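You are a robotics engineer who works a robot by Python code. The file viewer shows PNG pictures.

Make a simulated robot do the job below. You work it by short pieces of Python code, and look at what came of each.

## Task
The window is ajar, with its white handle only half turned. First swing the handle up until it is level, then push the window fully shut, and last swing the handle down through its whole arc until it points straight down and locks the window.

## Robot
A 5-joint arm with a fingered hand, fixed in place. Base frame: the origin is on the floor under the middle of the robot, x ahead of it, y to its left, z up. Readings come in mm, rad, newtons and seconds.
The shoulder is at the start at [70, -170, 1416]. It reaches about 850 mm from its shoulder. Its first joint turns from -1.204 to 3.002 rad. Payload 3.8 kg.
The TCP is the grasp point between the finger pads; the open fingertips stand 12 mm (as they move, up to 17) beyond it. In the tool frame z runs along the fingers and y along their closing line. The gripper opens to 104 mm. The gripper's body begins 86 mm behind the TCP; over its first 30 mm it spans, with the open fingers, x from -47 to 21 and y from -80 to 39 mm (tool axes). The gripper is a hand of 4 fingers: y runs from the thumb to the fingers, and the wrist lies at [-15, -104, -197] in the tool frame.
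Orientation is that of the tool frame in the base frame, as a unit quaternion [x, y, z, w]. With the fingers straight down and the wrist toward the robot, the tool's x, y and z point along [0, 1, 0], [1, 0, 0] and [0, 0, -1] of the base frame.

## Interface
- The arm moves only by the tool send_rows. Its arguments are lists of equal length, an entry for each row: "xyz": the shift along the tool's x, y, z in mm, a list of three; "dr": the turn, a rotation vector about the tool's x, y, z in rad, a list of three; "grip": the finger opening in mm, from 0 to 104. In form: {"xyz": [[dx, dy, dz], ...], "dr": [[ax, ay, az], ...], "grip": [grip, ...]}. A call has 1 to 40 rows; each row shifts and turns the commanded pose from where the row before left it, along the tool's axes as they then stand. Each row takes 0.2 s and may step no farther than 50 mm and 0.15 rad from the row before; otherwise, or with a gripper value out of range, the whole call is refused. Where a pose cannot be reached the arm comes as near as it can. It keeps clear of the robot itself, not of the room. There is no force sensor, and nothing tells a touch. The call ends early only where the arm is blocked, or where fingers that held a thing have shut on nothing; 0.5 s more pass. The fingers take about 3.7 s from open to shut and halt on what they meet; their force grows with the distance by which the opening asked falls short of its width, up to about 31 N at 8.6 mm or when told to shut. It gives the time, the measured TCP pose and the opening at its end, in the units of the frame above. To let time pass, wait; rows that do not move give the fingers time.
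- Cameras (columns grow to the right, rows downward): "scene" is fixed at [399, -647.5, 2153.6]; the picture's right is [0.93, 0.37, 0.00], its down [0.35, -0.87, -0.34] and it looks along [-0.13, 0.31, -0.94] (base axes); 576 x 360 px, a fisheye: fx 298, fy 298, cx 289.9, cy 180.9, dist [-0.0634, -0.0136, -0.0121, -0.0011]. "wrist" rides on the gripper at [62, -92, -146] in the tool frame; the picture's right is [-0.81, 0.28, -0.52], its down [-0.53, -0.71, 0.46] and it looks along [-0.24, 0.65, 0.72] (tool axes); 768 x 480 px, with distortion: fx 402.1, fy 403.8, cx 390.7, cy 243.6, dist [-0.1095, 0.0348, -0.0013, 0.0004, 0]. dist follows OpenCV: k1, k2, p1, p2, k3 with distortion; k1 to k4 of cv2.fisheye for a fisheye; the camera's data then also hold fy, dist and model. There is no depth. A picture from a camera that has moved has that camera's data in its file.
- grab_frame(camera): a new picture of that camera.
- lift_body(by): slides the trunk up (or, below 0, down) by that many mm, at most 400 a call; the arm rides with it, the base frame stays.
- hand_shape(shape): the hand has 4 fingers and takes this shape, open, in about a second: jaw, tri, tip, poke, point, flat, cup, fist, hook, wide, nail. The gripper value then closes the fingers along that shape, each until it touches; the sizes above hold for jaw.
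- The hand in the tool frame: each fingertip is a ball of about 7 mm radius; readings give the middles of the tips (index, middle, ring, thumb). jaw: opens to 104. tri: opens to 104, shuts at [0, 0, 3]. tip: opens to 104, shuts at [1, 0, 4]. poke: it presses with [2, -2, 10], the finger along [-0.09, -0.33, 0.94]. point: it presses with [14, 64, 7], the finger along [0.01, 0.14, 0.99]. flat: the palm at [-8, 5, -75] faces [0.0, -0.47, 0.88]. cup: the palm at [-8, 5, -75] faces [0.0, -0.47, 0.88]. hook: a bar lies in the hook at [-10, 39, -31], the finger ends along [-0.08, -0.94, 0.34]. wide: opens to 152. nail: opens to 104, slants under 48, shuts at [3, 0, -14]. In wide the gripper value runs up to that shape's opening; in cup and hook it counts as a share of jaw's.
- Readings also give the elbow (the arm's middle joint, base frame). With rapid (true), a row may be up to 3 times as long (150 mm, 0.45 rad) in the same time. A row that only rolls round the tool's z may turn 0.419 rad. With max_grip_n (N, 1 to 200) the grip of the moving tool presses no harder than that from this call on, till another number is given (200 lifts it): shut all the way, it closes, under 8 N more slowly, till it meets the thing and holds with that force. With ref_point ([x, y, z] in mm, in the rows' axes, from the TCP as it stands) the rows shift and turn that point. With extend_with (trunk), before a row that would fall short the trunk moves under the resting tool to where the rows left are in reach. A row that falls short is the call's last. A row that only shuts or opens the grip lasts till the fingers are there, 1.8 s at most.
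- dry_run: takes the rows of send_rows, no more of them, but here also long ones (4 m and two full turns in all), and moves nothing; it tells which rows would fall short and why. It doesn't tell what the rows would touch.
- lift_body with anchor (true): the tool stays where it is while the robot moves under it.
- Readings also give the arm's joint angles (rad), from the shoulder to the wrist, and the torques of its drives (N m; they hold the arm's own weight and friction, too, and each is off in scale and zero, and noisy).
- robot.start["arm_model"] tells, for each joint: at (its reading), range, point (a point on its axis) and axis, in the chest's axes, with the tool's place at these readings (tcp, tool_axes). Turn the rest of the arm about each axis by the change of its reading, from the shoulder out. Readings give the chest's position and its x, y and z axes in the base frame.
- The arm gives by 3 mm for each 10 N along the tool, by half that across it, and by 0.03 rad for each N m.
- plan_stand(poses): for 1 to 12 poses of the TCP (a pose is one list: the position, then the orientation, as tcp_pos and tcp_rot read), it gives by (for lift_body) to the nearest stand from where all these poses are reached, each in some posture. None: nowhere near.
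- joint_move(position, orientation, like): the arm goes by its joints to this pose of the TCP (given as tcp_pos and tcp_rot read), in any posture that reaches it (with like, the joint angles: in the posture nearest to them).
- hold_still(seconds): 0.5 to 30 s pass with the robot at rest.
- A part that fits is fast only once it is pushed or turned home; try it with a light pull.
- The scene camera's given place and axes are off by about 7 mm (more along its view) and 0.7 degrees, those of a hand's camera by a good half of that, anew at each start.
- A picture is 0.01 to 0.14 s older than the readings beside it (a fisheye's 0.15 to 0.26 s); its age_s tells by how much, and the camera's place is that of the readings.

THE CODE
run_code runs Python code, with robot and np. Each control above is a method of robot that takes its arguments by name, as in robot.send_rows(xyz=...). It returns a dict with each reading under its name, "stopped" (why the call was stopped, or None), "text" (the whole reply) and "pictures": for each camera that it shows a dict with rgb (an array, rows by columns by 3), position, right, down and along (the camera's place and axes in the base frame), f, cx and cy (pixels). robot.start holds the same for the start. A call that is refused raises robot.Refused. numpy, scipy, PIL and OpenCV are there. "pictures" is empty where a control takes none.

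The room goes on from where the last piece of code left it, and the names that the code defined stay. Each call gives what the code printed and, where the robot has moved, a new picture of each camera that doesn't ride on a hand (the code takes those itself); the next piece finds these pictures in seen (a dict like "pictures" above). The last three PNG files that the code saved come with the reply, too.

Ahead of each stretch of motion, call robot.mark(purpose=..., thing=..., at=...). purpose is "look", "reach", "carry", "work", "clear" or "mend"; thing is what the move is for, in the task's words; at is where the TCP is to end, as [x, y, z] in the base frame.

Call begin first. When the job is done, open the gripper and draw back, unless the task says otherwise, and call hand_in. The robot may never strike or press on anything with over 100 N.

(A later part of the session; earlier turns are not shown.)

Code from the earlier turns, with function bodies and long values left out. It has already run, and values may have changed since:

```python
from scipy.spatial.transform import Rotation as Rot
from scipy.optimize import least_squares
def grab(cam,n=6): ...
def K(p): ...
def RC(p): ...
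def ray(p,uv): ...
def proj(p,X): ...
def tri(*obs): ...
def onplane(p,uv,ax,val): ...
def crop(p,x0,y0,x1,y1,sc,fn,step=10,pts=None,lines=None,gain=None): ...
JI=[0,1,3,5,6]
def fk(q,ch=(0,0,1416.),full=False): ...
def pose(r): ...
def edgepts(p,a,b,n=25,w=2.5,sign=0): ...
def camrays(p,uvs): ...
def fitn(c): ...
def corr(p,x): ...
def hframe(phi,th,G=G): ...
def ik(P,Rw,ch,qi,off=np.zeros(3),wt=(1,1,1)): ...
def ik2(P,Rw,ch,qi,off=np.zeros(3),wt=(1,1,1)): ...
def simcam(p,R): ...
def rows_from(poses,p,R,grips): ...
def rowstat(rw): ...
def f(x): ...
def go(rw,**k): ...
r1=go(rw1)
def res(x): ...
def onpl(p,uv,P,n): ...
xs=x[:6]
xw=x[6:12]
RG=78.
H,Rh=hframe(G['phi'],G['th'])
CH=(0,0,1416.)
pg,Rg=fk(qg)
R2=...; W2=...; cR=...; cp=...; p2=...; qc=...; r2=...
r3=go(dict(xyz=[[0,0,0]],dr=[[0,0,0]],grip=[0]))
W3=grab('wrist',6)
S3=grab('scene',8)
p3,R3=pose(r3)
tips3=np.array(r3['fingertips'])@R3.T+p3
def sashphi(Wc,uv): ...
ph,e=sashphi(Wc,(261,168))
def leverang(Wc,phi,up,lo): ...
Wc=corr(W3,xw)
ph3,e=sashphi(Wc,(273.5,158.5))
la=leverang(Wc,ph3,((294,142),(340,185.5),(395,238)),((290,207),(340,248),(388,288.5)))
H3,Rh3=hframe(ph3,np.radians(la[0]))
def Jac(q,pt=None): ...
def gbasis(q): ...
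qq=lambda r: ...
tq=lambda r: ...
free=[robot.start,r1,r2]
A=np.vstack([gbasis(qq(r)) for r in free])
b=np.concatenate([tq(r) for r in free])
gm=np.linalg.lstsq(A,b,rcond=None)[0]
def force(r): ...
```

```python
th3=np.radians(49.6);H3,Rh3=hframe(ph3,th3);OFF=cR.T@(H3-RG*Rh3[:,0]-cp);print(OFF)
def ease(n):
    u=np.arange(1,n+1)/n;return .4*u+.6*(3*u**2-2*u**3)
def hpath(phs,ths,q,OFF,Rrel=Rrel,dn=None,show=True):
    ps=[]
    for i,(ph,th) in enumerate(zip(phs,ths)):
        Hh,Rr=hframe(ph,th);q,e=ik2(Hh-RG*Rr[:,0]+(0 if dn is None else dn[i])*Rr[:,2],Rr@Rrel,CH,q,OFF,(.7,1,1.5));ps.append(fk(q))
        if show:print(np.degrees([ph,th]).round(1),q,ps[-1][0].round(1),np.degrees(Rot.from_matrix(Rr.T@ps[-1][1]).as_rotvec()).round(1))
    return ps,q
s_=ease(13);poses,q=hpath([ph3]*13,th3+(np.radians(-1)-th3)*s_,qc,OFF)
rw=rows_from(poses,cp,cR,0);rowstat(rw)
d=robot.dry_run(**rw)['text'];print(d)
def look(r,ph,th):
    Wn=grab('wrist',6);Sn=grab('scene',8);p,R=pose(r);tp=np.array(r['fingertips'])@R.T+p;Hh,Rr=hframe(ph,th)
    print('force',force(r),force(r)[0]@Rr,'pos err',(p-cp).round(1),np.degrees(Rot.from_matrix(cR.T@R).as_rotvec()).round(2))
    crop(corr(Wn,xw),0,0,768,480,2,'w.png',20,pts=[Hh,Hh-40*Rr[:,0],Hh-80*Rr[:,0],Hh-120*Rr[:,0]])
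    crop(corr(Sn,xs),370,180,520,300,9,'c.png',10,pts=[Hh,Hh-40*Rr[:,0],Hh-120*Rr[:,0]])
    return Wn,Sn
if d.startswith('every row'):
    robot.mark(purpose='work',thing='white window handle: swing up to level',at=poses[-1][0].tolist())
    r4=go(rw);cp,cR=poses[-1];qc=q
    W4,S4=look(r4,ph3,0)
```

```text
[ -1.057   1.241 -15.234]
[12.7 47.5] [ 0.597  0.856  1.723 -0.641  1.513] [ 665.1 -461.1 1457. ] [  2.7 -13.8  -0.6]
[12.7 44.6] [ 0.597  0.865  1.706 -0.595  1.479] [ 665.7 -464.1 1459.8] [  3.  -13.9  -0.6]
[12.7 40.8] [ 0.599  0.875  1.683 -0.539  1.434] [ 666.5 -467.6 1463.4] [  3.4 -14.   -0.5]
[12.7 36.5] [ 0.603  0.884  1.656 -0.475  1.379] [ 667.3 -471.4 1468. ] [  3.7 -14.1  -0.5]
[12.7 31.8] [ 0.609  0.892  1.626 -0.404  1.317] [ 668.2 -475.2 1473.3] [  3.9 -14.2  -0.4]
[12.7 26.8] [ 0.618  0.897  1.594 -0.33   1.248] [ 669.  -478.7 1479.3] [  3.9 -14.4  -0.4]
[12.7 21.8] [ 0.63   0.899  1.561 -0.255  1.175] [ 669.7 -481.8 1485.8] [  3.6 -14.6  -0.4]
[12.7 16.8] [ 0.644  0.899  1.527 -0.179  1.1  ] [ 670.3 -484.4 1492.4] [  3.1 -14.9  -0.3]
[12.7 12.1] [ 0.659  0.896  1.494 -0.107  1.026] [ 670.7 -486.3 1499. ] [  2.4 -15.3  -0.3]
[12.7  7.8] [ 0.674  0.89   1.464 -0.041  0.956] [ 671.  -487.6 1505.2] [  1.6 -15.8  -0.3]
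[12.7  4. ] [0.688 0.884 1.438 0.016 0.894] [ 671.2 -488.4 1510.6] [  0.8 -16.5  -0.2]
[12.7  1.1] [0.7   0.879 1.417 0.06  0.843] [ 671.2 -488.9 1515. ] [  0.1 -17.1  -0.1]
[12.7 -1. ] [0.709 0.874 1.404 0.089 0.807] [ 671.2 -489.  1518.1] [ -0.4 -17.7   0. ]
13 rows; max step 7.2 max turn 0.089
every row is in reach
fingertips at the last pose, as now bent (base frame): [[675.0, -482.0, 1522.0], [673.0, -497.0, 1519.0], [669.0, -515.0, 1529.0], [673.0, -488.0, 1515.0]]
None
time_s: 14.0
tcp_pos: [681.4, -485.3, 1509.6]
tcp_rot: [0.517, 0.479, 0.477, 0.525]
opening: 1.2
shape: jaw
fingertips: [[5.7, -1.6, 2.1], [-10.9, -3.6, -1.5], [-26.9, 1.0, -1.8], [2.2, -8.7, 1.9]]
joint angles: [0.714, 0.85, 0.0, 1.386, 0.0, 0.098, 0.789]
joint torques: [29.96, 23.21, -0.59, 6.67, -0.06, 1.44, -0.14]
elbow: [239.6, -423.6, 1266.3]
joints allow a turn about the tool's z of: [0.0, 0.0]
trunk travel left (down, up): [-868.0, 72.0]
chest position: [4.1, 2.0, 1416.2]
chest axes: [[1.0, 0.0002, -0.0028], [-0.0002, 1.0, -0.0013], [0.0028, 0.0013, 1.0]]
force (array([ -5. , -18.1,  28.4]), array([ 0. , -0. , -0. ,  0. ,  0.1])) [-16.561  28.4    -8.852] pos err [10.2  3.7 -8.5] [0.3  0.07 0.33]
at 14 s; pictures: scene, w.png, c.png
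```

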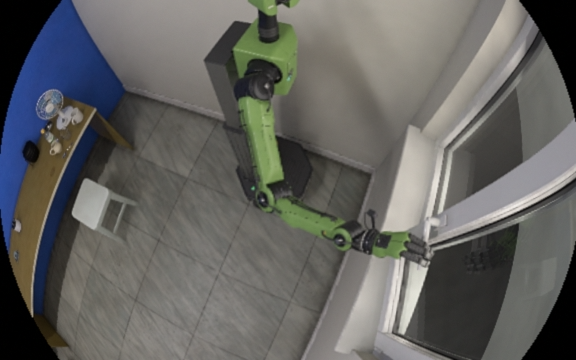

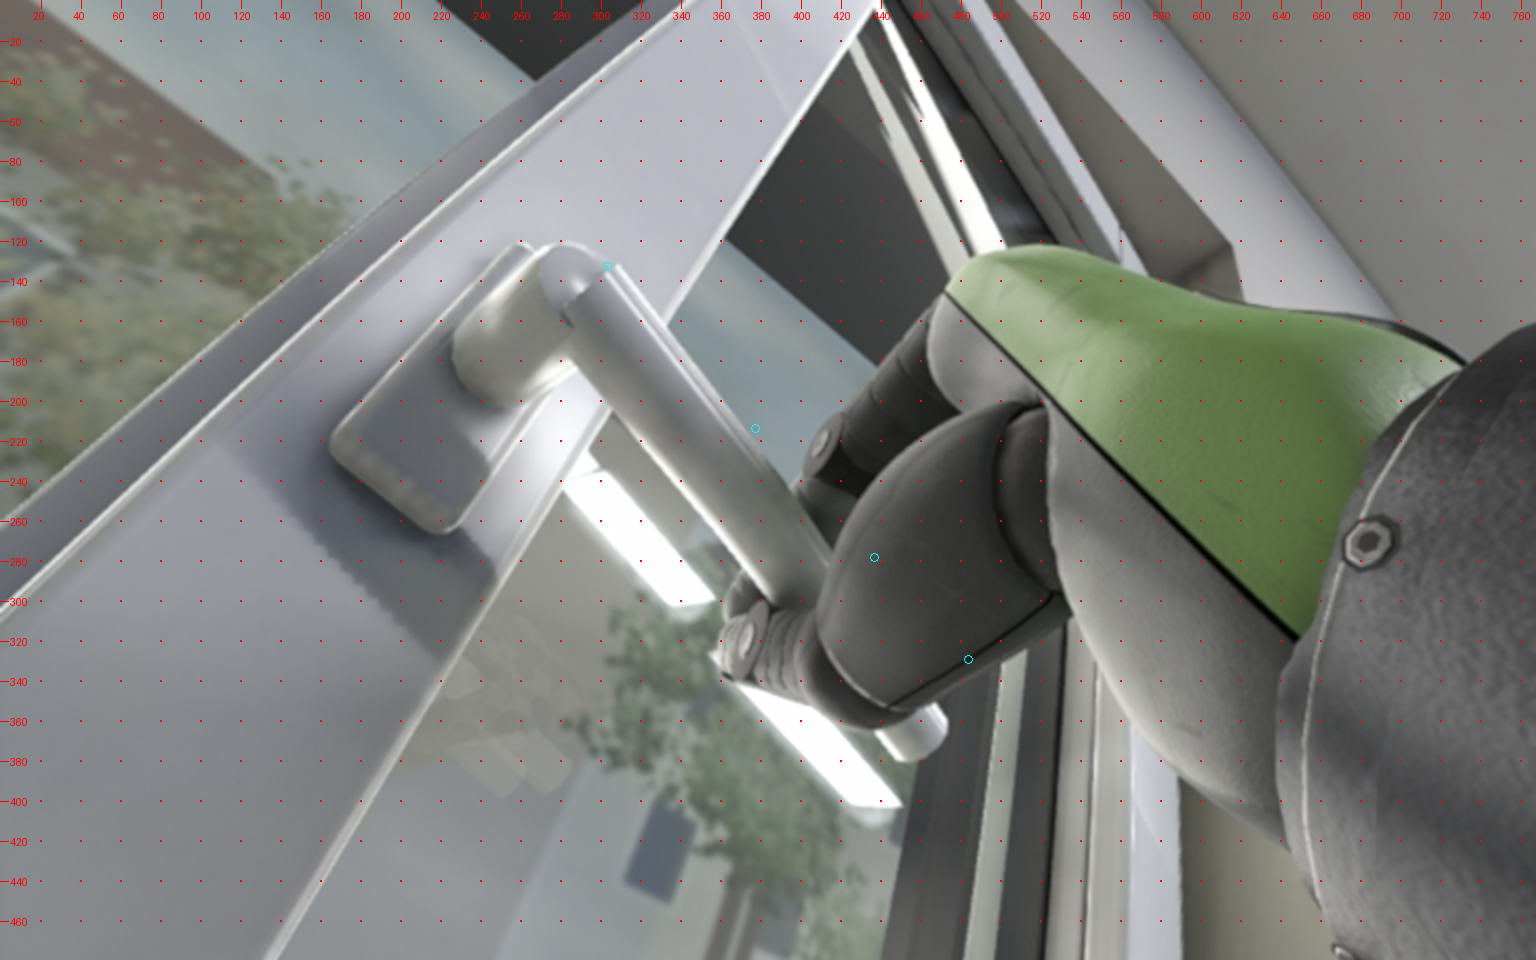

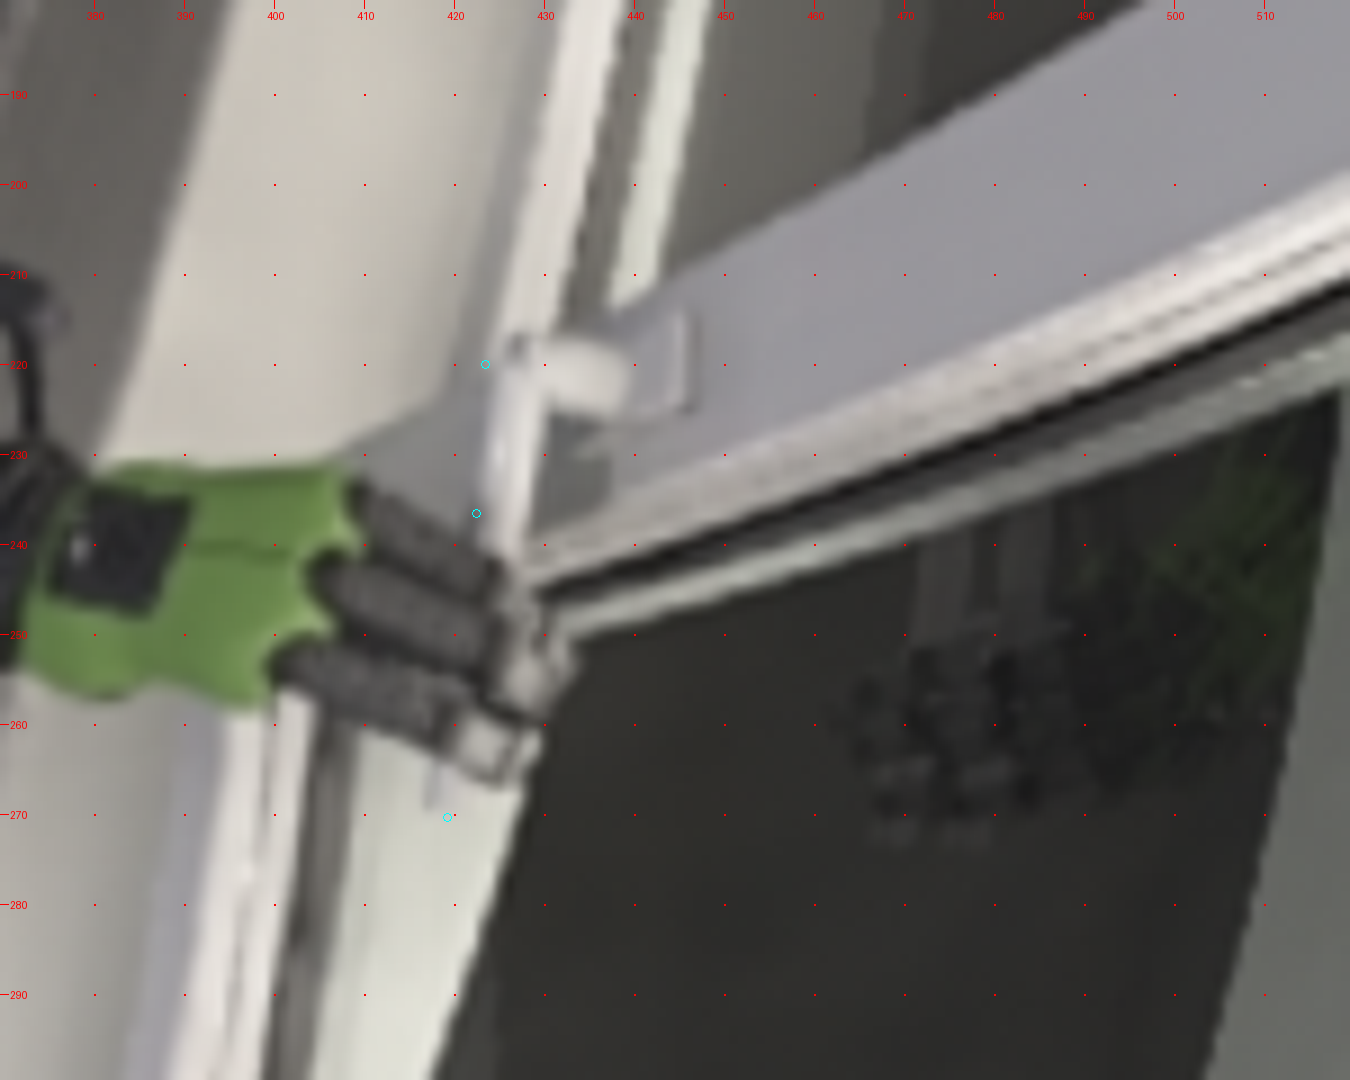

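```python
Wc=corr(W4,xw);ph4,e=sashphi(Wc,(288,144));la=leverang(Wc,ph4,((310,132),(350,186.5),(395,251)),((290,187),(330,236),(383,298)));print(np.degrees(ph4),e,la)
Hh,Rr=hframe(ph4,0);T=(onpl(Wc,(459,367),Hh,Rr[:,2])-Hh)@Rr;print(T,np.degrees(np.arctan2(-T[1],-T[0])))
p4,R4=pose(r4);Hh,Rr=hframe(ph4,np.radians(la[0]))
for r_ in[0,60,78,100,120]:print(r_,R4.T@(Hh-r_*Rr[:,0]-p4))
print('cam in tool',R4.T@(W4['position']-p4))
crop(Wc,150,100,500,400,4,'w.png',10,pts=[Hh,Hh-40*Rr[:,0],Hh-80*Rr[:,0],Hh-120*Rr[:,0]])
```

```text
11.146344234130533 [-1.339 -2.229] (np.float64(10.75), [[12.6, 15.8], [8.9, -10.8]])
[-117.175  -21.056   -0.   ] 10.18735185818383
0 [ 72.644   9.158 -38.896]
60 [ 16.114  -2.689 -22.647]
78 [ -0.845  -6.243 -17.772]
100 [-21.573 -10.587 -11.814]
120 [-40.416 -14.536  -6.398]
cam in tool [  62.692  -91.762 -145.339]
at 14 s; pictures: w.png
```

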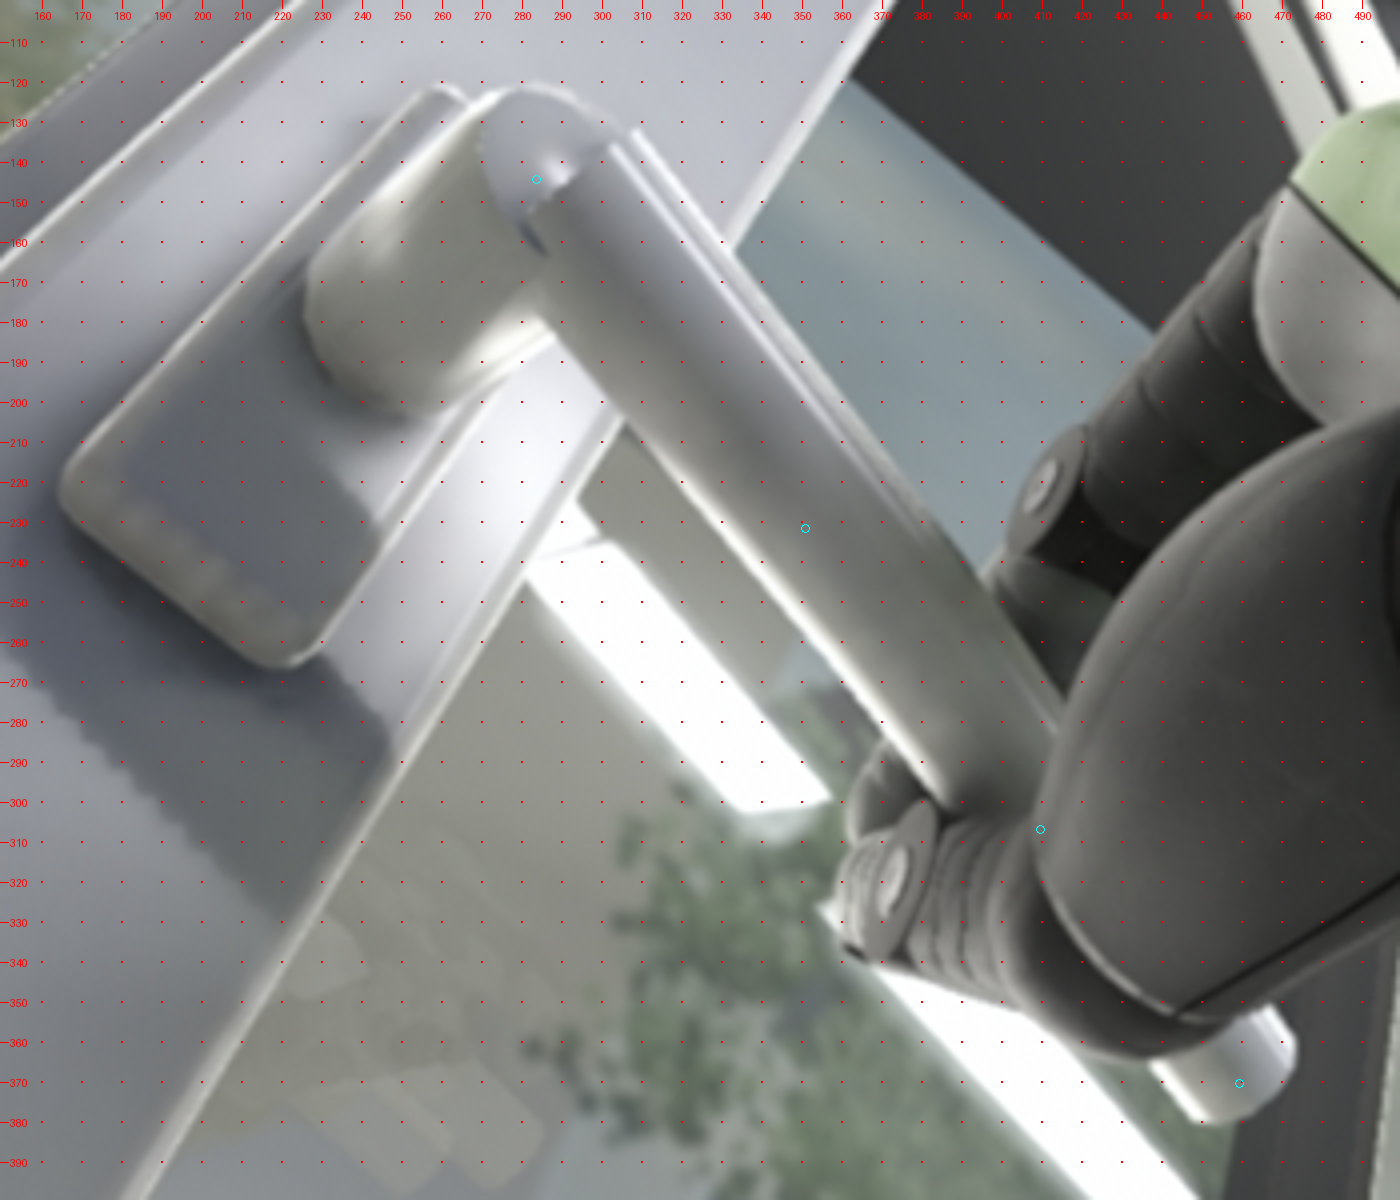

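```python
s_=ease(4);poses,q=hpath([ph3]*4,np.radians(-1-10.2*s_),qc,OFF)
rw=rows_from(poses,cp,cR,0);rowstat(rw)
d=robot.dry_run(**rw)['text'];print(d);print(np.array(r4['fingertips'])@poses[-1][1].T+poses[-1][0])
if d.startswith('every row'):
    robot.mark(purpose='work',thing='white window handle: swing up to level',at=poses[-1][0].tolist())
    r5=go(rw);cp,cR=poses[-1];qc=q
    W5,S5=look(r5,ph4,0)
```

```text
[12.7 -3. ] [0.717 0.87  1.391 0.116 0.773] [ 671.2 -489.1 1521. ] [ -0.8 -18.3   0.1]
[12.7 -6.1] [0.729 0.863 1.373 0.156 0.717] [ 671.2 -489.1 1525.7] [ -1.5 -19.4   0.3]
[12.7 -9.2] [0.742 0.855 1.357 0.191 0.661] [ 671.  -488.9 1530.3] [ -2.  -20.7   0.6]
[ 12.7 -11.2] [0.749 0.851 1.348 0.211 0.626] [ 670.9 -488.7 1533.2] [ -2.2 -21.6   0.9]
4 rows; max step 4.6 max turn 0.057
every row is in reach
fingertips at the last pose, as now bent (base frame): [[674.0, -483.0, 1532.0], [669.0, -498.0, 1531.0], [665.0, -513.0, 1538.0], [674.0, -487.0, 1524.0]]
[[ 673.983 -483.67  1530.921]
 [ 667.996 -499.688 1531.212]
 [ 664.815 -514.446 1538.236]
 [ 673.812 -488.281 1524.486]]
None
time_s: 15.1
tcp_pos: [682.9, -487.0, 1520.7]
tcp_rot: [0.475, 0.476, 0.442, 0.593]
opening: 1.4
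shape: jaw
fingertips: [[5.7, -1.6, 2.1], [-10.9, -3.6, -1.5], [-26.9, 1.0, -1.8], [2.8, -9.5, 2.1]]
joint angles: [0.752, 0.824, 0.0, 1.326, 0.0, 0.22, 0.613]
joint torques: [33.18, 21.03, -0.38, 8.63, 0.03, 2.2, -0.19]
elbow: [249.3, -417.9, 1267.7]
joints allow a turn about the tool's z of: [0.0, 0.0]
trunk travel left (down, up): [-868.0, 72.0]
chest position: [5.1, 0.7, 1416.0]
chest axes: [[1.0, 0.0, -0.0035], [0.0, 1.0, -0.0001], [0.0035, 0.0001, 1.0]]
force (array([  4.9, -15. ,  34.7]), array([-0.1,  0. ,  0.2, -0.4,  0.1])) [-15.664  34.7     1.908] pos err [ 12.    1.7 -12.5] [0.65 0.03 0.82]
at 15 s; pictures: scene, w.png, c.png
```

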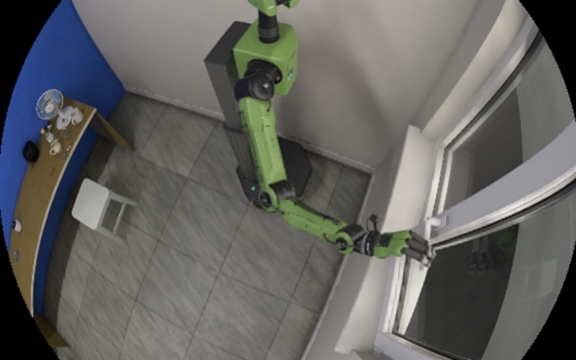

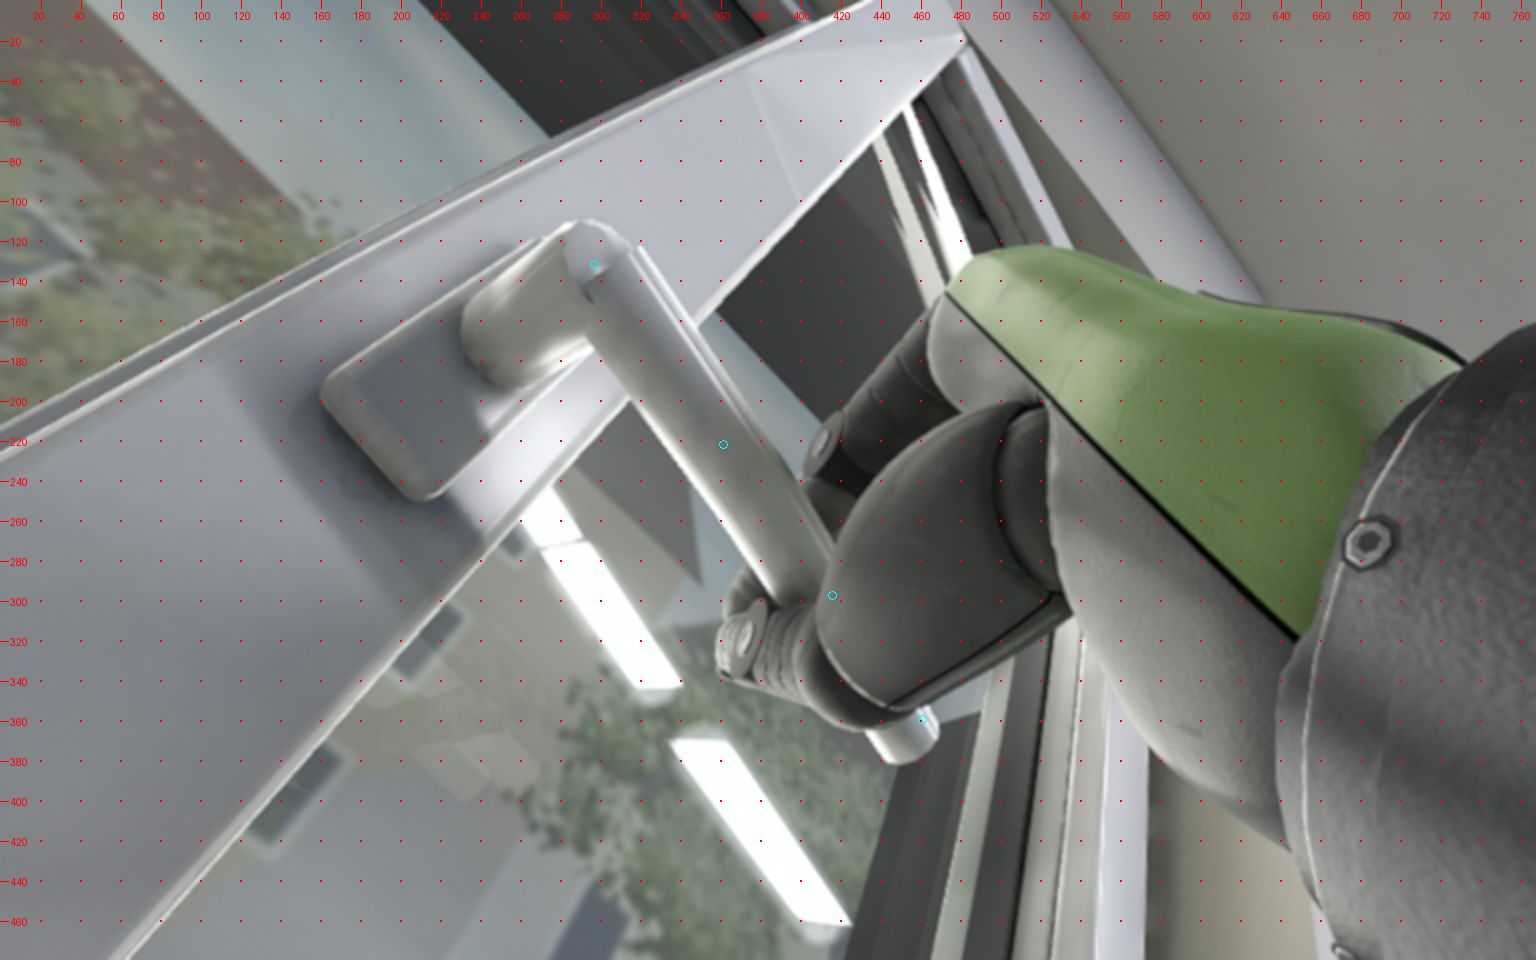

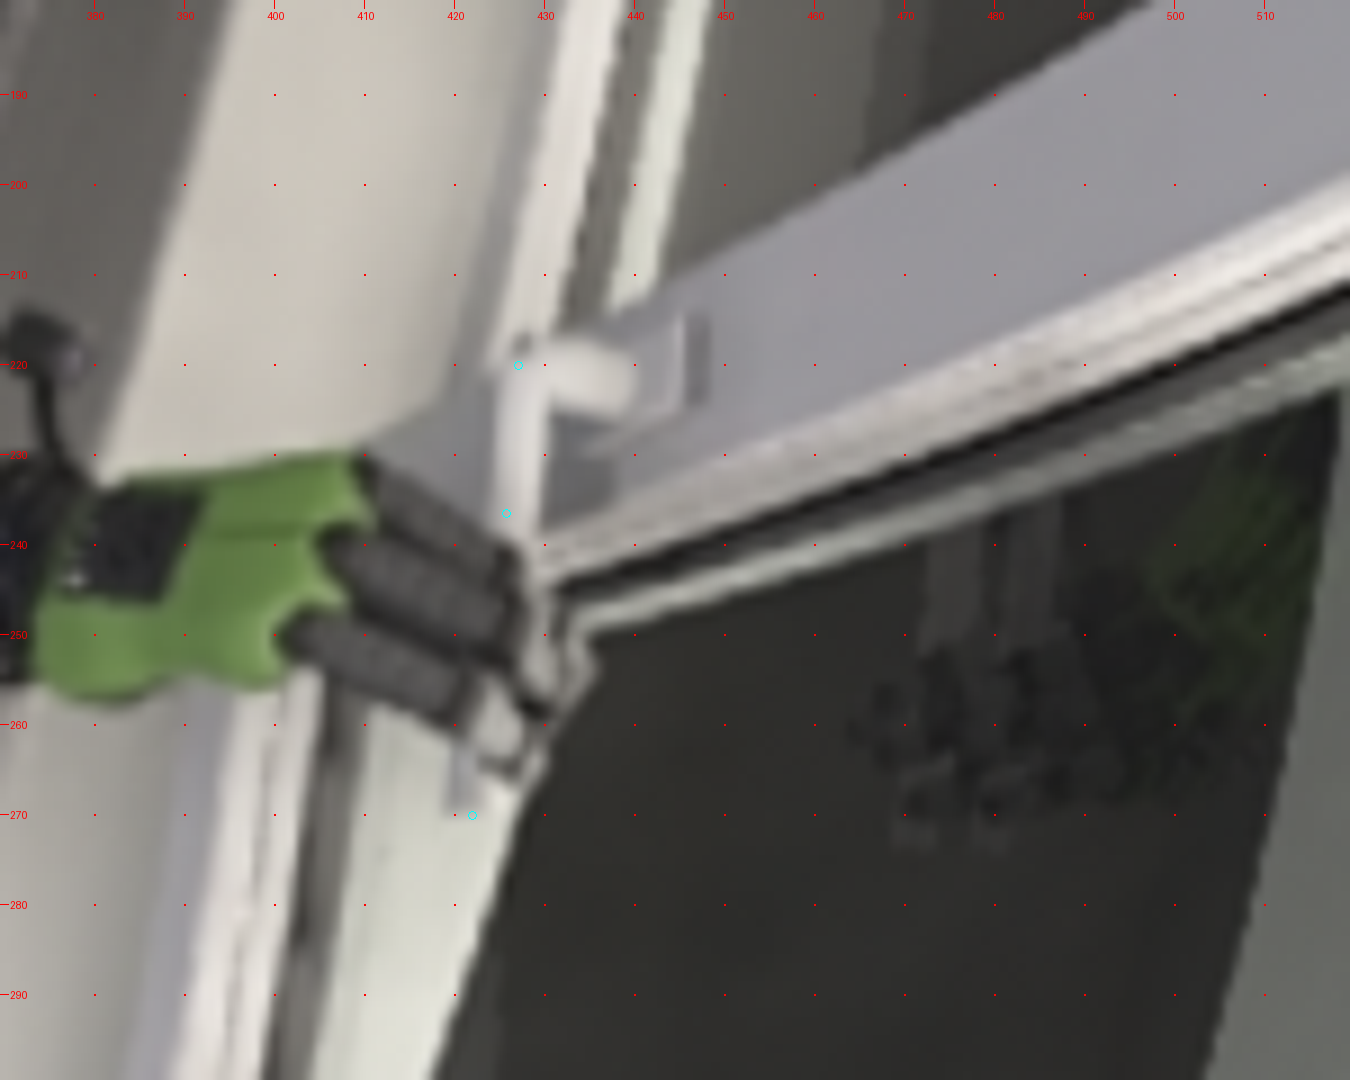

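```python
Wc=corr(W5,xw);ph5,e=sashphi(Wc,(299.5,131.5));la=leverang(Wc,ph5,((320,122),(348,163),(401,245)),((297,175),(340,235.5),(387,300)));print(np.degrees(ph5),e,la)
Hh,Rr=hframe(ph5,0);T=(onpl(Wc,(454,368),Hh,Rr[:,2])-Hh)@Rr;print(T,np.degrees(np.arctan2(-T[1],-T[0])))
Tt,e=tri((Wc,(455.5,370)),(corr(S5,xs),(421.3,269.5)));print(Tt,e,(Tt-Hh)@Rr)
for a,b in [((70,474),(310,205)),((362,150),(450,54)),((5,212),(430,3))]:
    e=edgepts(Wc,a,b);n_,cr,sd=fitn(camrays(Wc,e));print(len(cr),sd*400,np.degrees((RC(Wc)@n_)[2]))
p5,R5=pose(r5);Hh,Rr=hframe(ph5,np.radians(la[0]))
for r_ in[0,60,78,100,120]:print(r_,R5.T@(Hh-r_*Rr[:,0]-p5))
Hh,Rr=hframe(ph5,0)
crop(Wc,150,90,500,400,4,'w.png',10,lines=[(Hh+s*10*Rr[:,1]+s*-3*Rr[:,2],Hh-120*Rr[:,0]+s*8*Rr[:,1]+s*-3*Rr[:,2]) for s in(-1,0,1)])
```

```text
11.011635983941416 [-0.688 -1.344] (np.float64(2.22), [[2.5, 16.0], [1.9, -11.9]])
[-117.703   -6.662    0.   ] 3.2395757661973925
[ 672.435 -525.579 1511.078] [0.4, 0.4] [-118.547   -6.722    0.07 ]
23 0.08325625648877133 0.4031170435399436
24 0.13568212758631734 -0.4079929680144699
11 0.09313754959138079 0.4055347015185109
0 [ 71.259  11.773 -44.058]
60 [ 15.868  -0.602 -24.599]
78 [ -0.75   -4.315 -18.762]
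100 [-21.06   -8.852 -11.627]
120 [-39.524 -12.978  -5.141]
at 15 s; pictures: w.png
```

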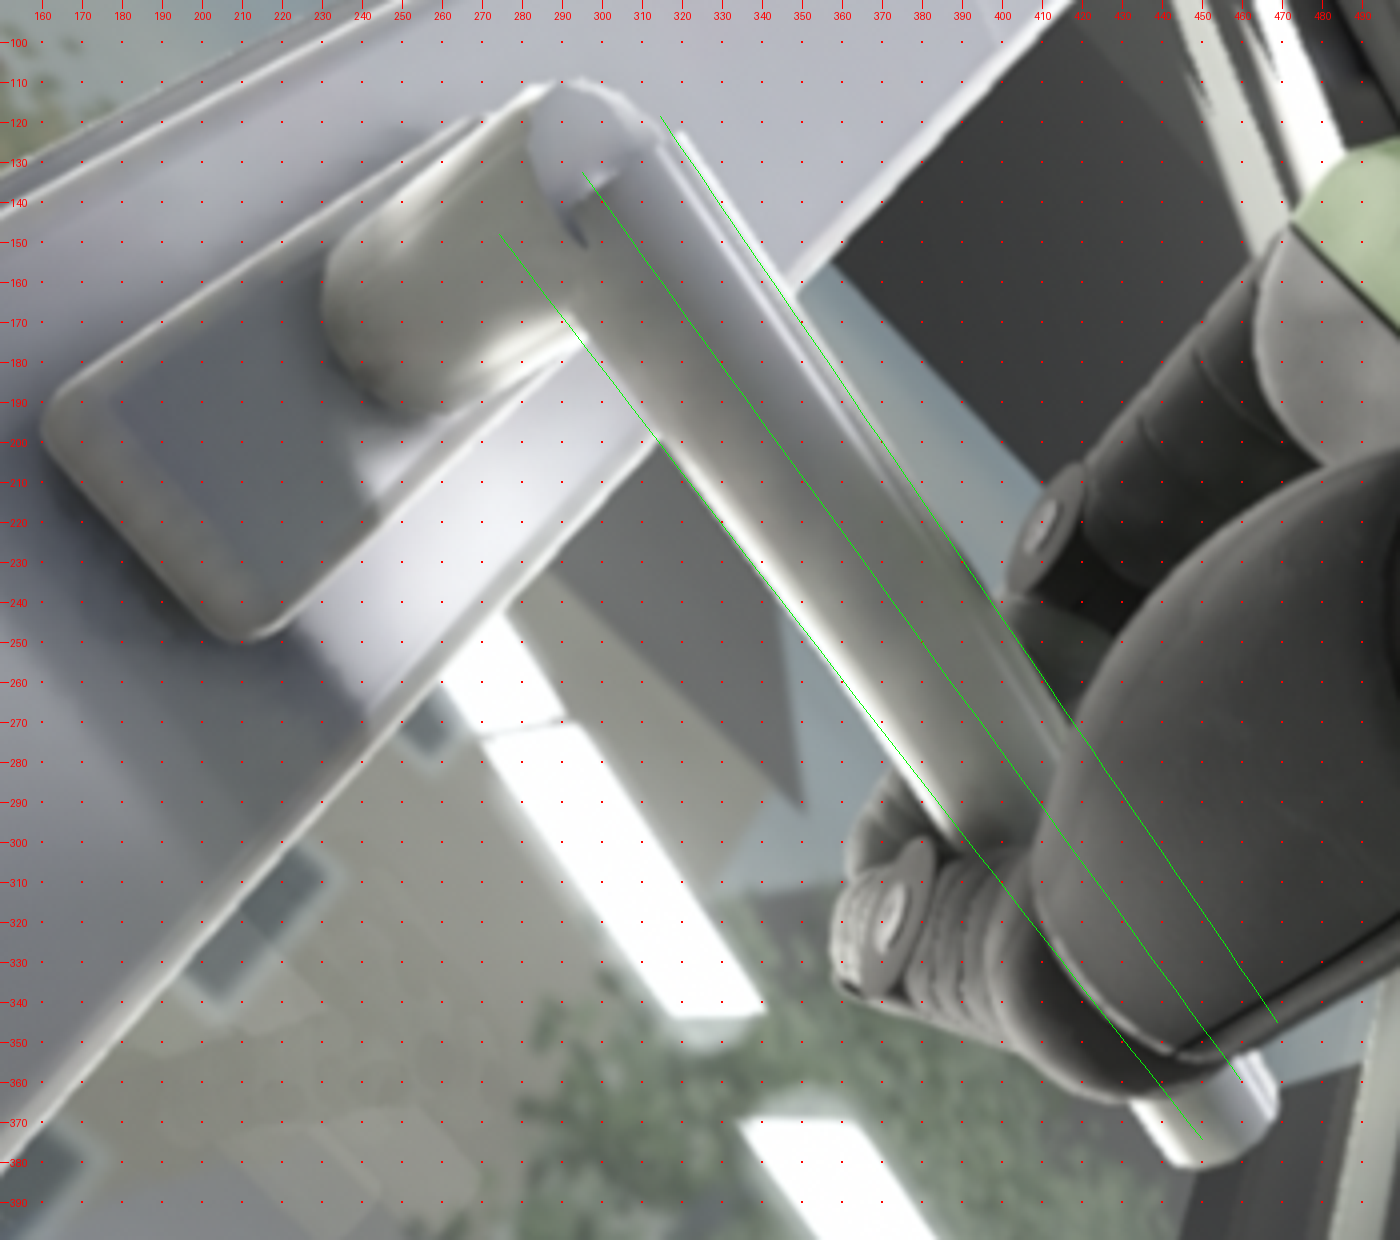

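```python
poses,q=hpath([ph3]*2,np.radians([-12.8,-14.2]),qc,OFF)
rw=rows_from(poses,cp,cR,0);rowstat(rw)
robot.mark(purpose='work',thing='white window handle: swing up to level',at=poses[-1][0].tolist())
r6=go(rw);cp,cR=poses[-1];qc=q
W6,S6=look(r6,ph5,0)
Wc=corr(W6,xw);Hh,Rr=hframe(ph5,0)
crop(Wc,150,90,500,400,4,'w.png',10,lines=[(Hh+s*10*Rr[:,1]+s*-3*Rr[:,2],Hh-120*Rr[:,0]+s*8*Rr[:,1]+s*-3*Rr[:,2]) for s in(-1,0,1)])
```

```text
[ 12.7 -12.8] [0.755 0.847 1.342 0.225 0.597] [ 670.8 -488.4 1535.5] [ -2.4 -22.3   1.1]
[ 12.7 -14.2] [0.76  0.844 1.338 0.236 0.571] [ 670.6 -488.1 1537.5] [ -2.5 -23.1   1.3]
2 rows; max step 2.3 max turn 0.028
None
time_s: 15.9
tcp_pos: [684.3, -488.0, 1522.7]
tcp_rot: [0.462, 0.473, 0.43, 0.614]
opening: 1.4
shape: jaw
fingertips: [[5.2, 0.9, 2.0], [-10.9, -3.6, -1.5], [-26.9, 1.0, -1.8], [2.8, -9.5, 2.1]]
joint angles: [0.766, 0.815, 0.0, 1.306, 0.0, 0.26, 0.553]
joint torques: [32.95, 22.04, -0.19, 10.7, 0.01, 2.48, -0.16]
elbow: [253.0, -418.0, 1269.1]
joints allow a turn about the tool's z of: [0.0, 0.0]
trunk travel left (down, up): [-868.0, 72.0]
chest position: [6.0, -1.1, 1416.2]
chest axes: [[1.0, 0.0001, -0.0041], [-0.0001, 1.0, 0.0004], [0.0041, -0.0004, 1.0]]
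force (array([ -6.4, -12.8,  32.2]), array([ 0. , -0. , -0.1,  0.3,  0.1])) [-11.342  32.2    -8.727] pos err [ 13.7   0.1 -14.8] [0.43 0.06 0.75]
at 16 s; pictures: scene, c.png, w.png
```

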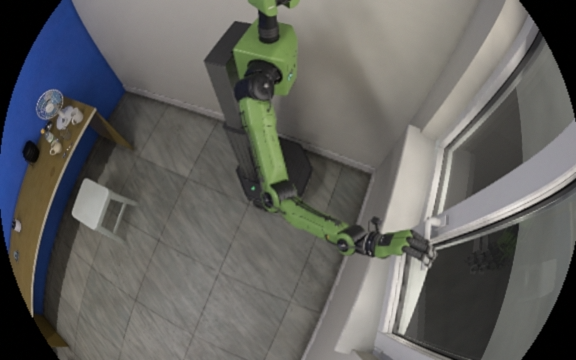

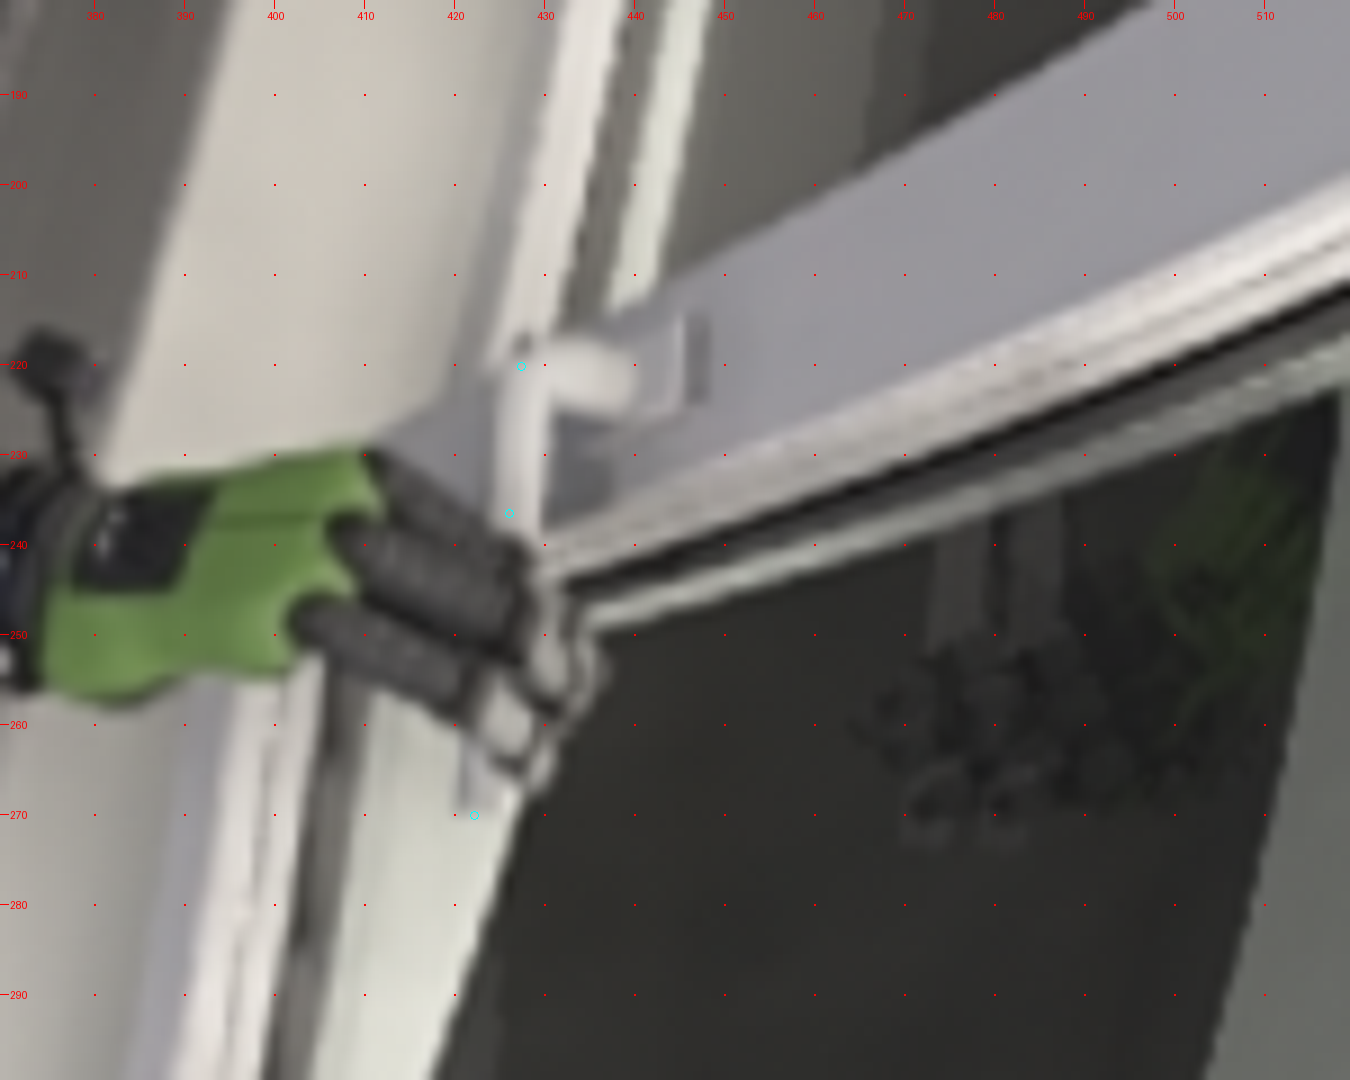

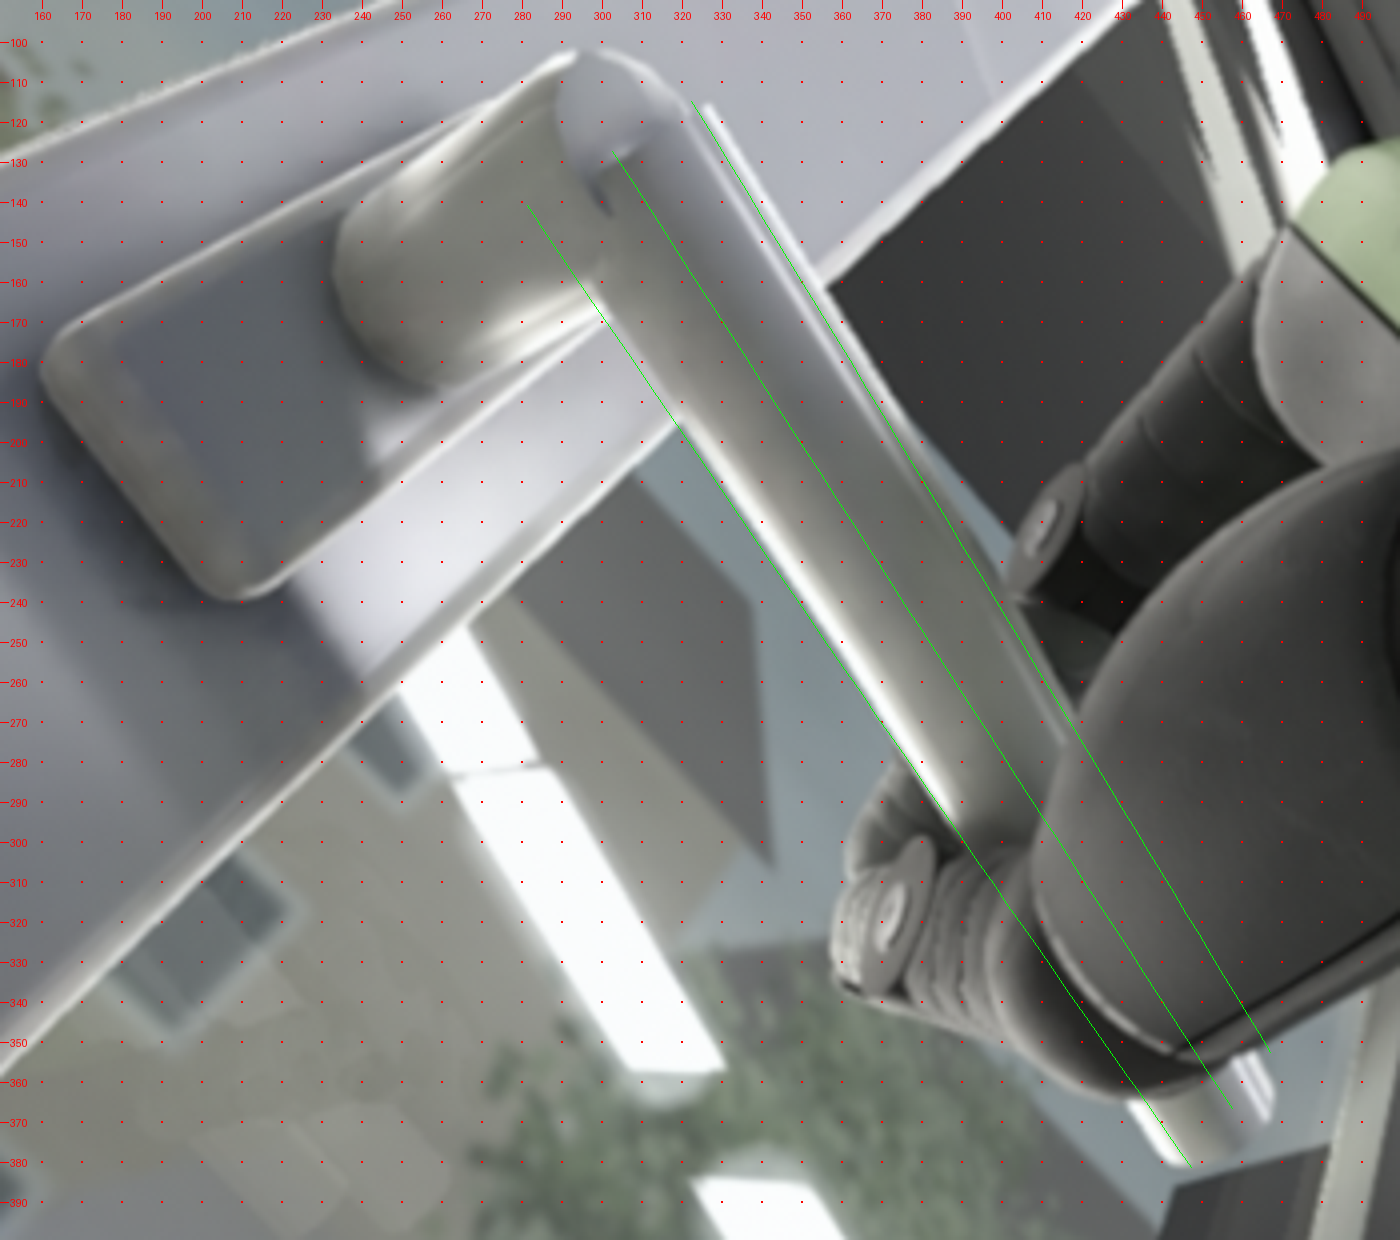

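```python
N=14;s_=ease(N);st=np.r_[ease(9),[1]*5]
poses,q=hpath(ph3+(np.radians(-.8)-ph3)*s_,np.radians(-14.2+13.2*st),qc,OFF)
rw=rows_from(poses,cp,cR,0);rowstat(rw)
d=robot.dry_run(**rw)['text'];print(d)
if d.startswith('every row'):
    robot.mark(purpose='work',thing='window: push fully shut',at=poses[-1][0].tolist())
    r7=go(rw);cp,cR=poses[-1];qc=q
    W7,S7=look(r7,np.radians(.2),0)
```

```text
[ 12.2 -13.3] [0.764 0.835 1.338 0.221 0.57 ] [ 673.3 -487.5 1536.3] [ -2.4 -22.7   1.2]
[ 11.5 -12. ] [0.77  0.823 1.34  0.197 0.569] [ 677.1 -486.7 1534.4] [ -2.2 -22.1   1.1]
[ 10.6 -10.4] [0.777 0.807 1.342 0.167 0.568] [ 681.9 -485.7 1531.9] [ -2.  -21.5   0.9]
[ 9.5 -8.6] [0.785 0.79  1.344 0.13  0.566] [ 687.4 -484.5 1529.2] [ -1.5 -20.7   0.7]
[ 8.4 -6.6] [0.796 0.77  1.346 0.089 0.562] [ 693.4 -483.2 1526.3] [ -0.9 -20.    0.6]
[ 7.2 -4.8] [0.809 0.749 1.346 0.046 0.554] [ 699.8 -481.9 1523.5] [ -0.1 -19.2   0.5]
[ 5.9 -3.2] [0.824 0.728 1.344 0.004 0.543] [ 706.4 -480.6 1520.9] [  0.8 -18.6   0.4]
[ 4.7 -1.9] [ 0.841  0.706  1.338 -0.034  0.527] [ 713.  -479.3 1518.8] [  1.7 -18.    0.4]
[ 3.5 -1. ] [ 0.859  0.685  1.328 -0.064  0.505] [ 719.5 -478.2 1517.3] [  2.5 -17.6   0.3]
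[ 2.3 -1. ] [ 0.879  0.665  1.313 -0.08   0.472] [ 725.6 -477.4 1517.1] [  3.2 -17.4   0.3]
[ 1.3 -1. ] [ 0.897  0.647  1.297 -0.094  0.443] [ 731.1 -476.7 1517. ] [  3.8 -17.1   0.3]
[ 0.4 -1. ] [ 0.913  0.633  1.283 -0.104  0.418] [ 735.9 -476.2 1516.8] [  4.4 -16.9   0.3]
[-0.3 -1. ] [ 0.926  0.622  1.27  -0.112  0.4  ] [ 739.7 -475.8 1516.7] [  4.9 -16.6   0.3]
[-0.8 -1. ] [ 0.935  0.614  1.261 -0.117  0.387] [ 742.4 -475.6 1516.6] [  5.2 -16.4   0.3]
14 rows; max step 7.2 max turn 0.037
every row is in reach
fingertips at the last pose, as now bent (base frame): [[747.0, -470.0, 1516.0], [739.0, -484.0, 1513.0], [733.0, -499.0, 1518.0], [745.0, -472.0, 1507.0]]
None
time_s: 19.2
tcp_pos: [744.5, -476.0, 1517.2]
tcp_rot: [0.584, 0.441, 0.398, 0.553]
opening: 0.1
shape: jaw
fingertips: [[9.3, 0.6, 1.6], [-11.4, 3.2, 3.9], [-26.7, 0.0, -1.8], [-1.1, 3.1, -1.9]]
joint angles: [0.941, 0.611, 0.0, 1.244, 0.0, -0.093, 0.386]
joint torques: [21.27, 8.85, -0.68, 6.04, -0.03, 1.41, 0.2]
elbow: [313.6, -363.7, 1277.1]
joints allow a turn about the tool's z of: [0.0, 0.0]
trunk travel left (down, up): [-868.0, 72.0]
chest position: [0.5, -0.3, 1416.0]
chest axes: [[1.0, 0.0002, -0.0005], [-0.0002, 1.0, 0.0002], [0.0005, -0.0002, 1.0]]
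force (array([ 4.5, -4.9,  8.8]), array([-0. , -0. , -0. ,  0.1, -0.2])) [-4.916  8.8    4.483] pos err [ 2.1 -0.4  0.6] [-0.78  0.14  0.08]
at 19 s; pictures: scene, w.png, c.png
```

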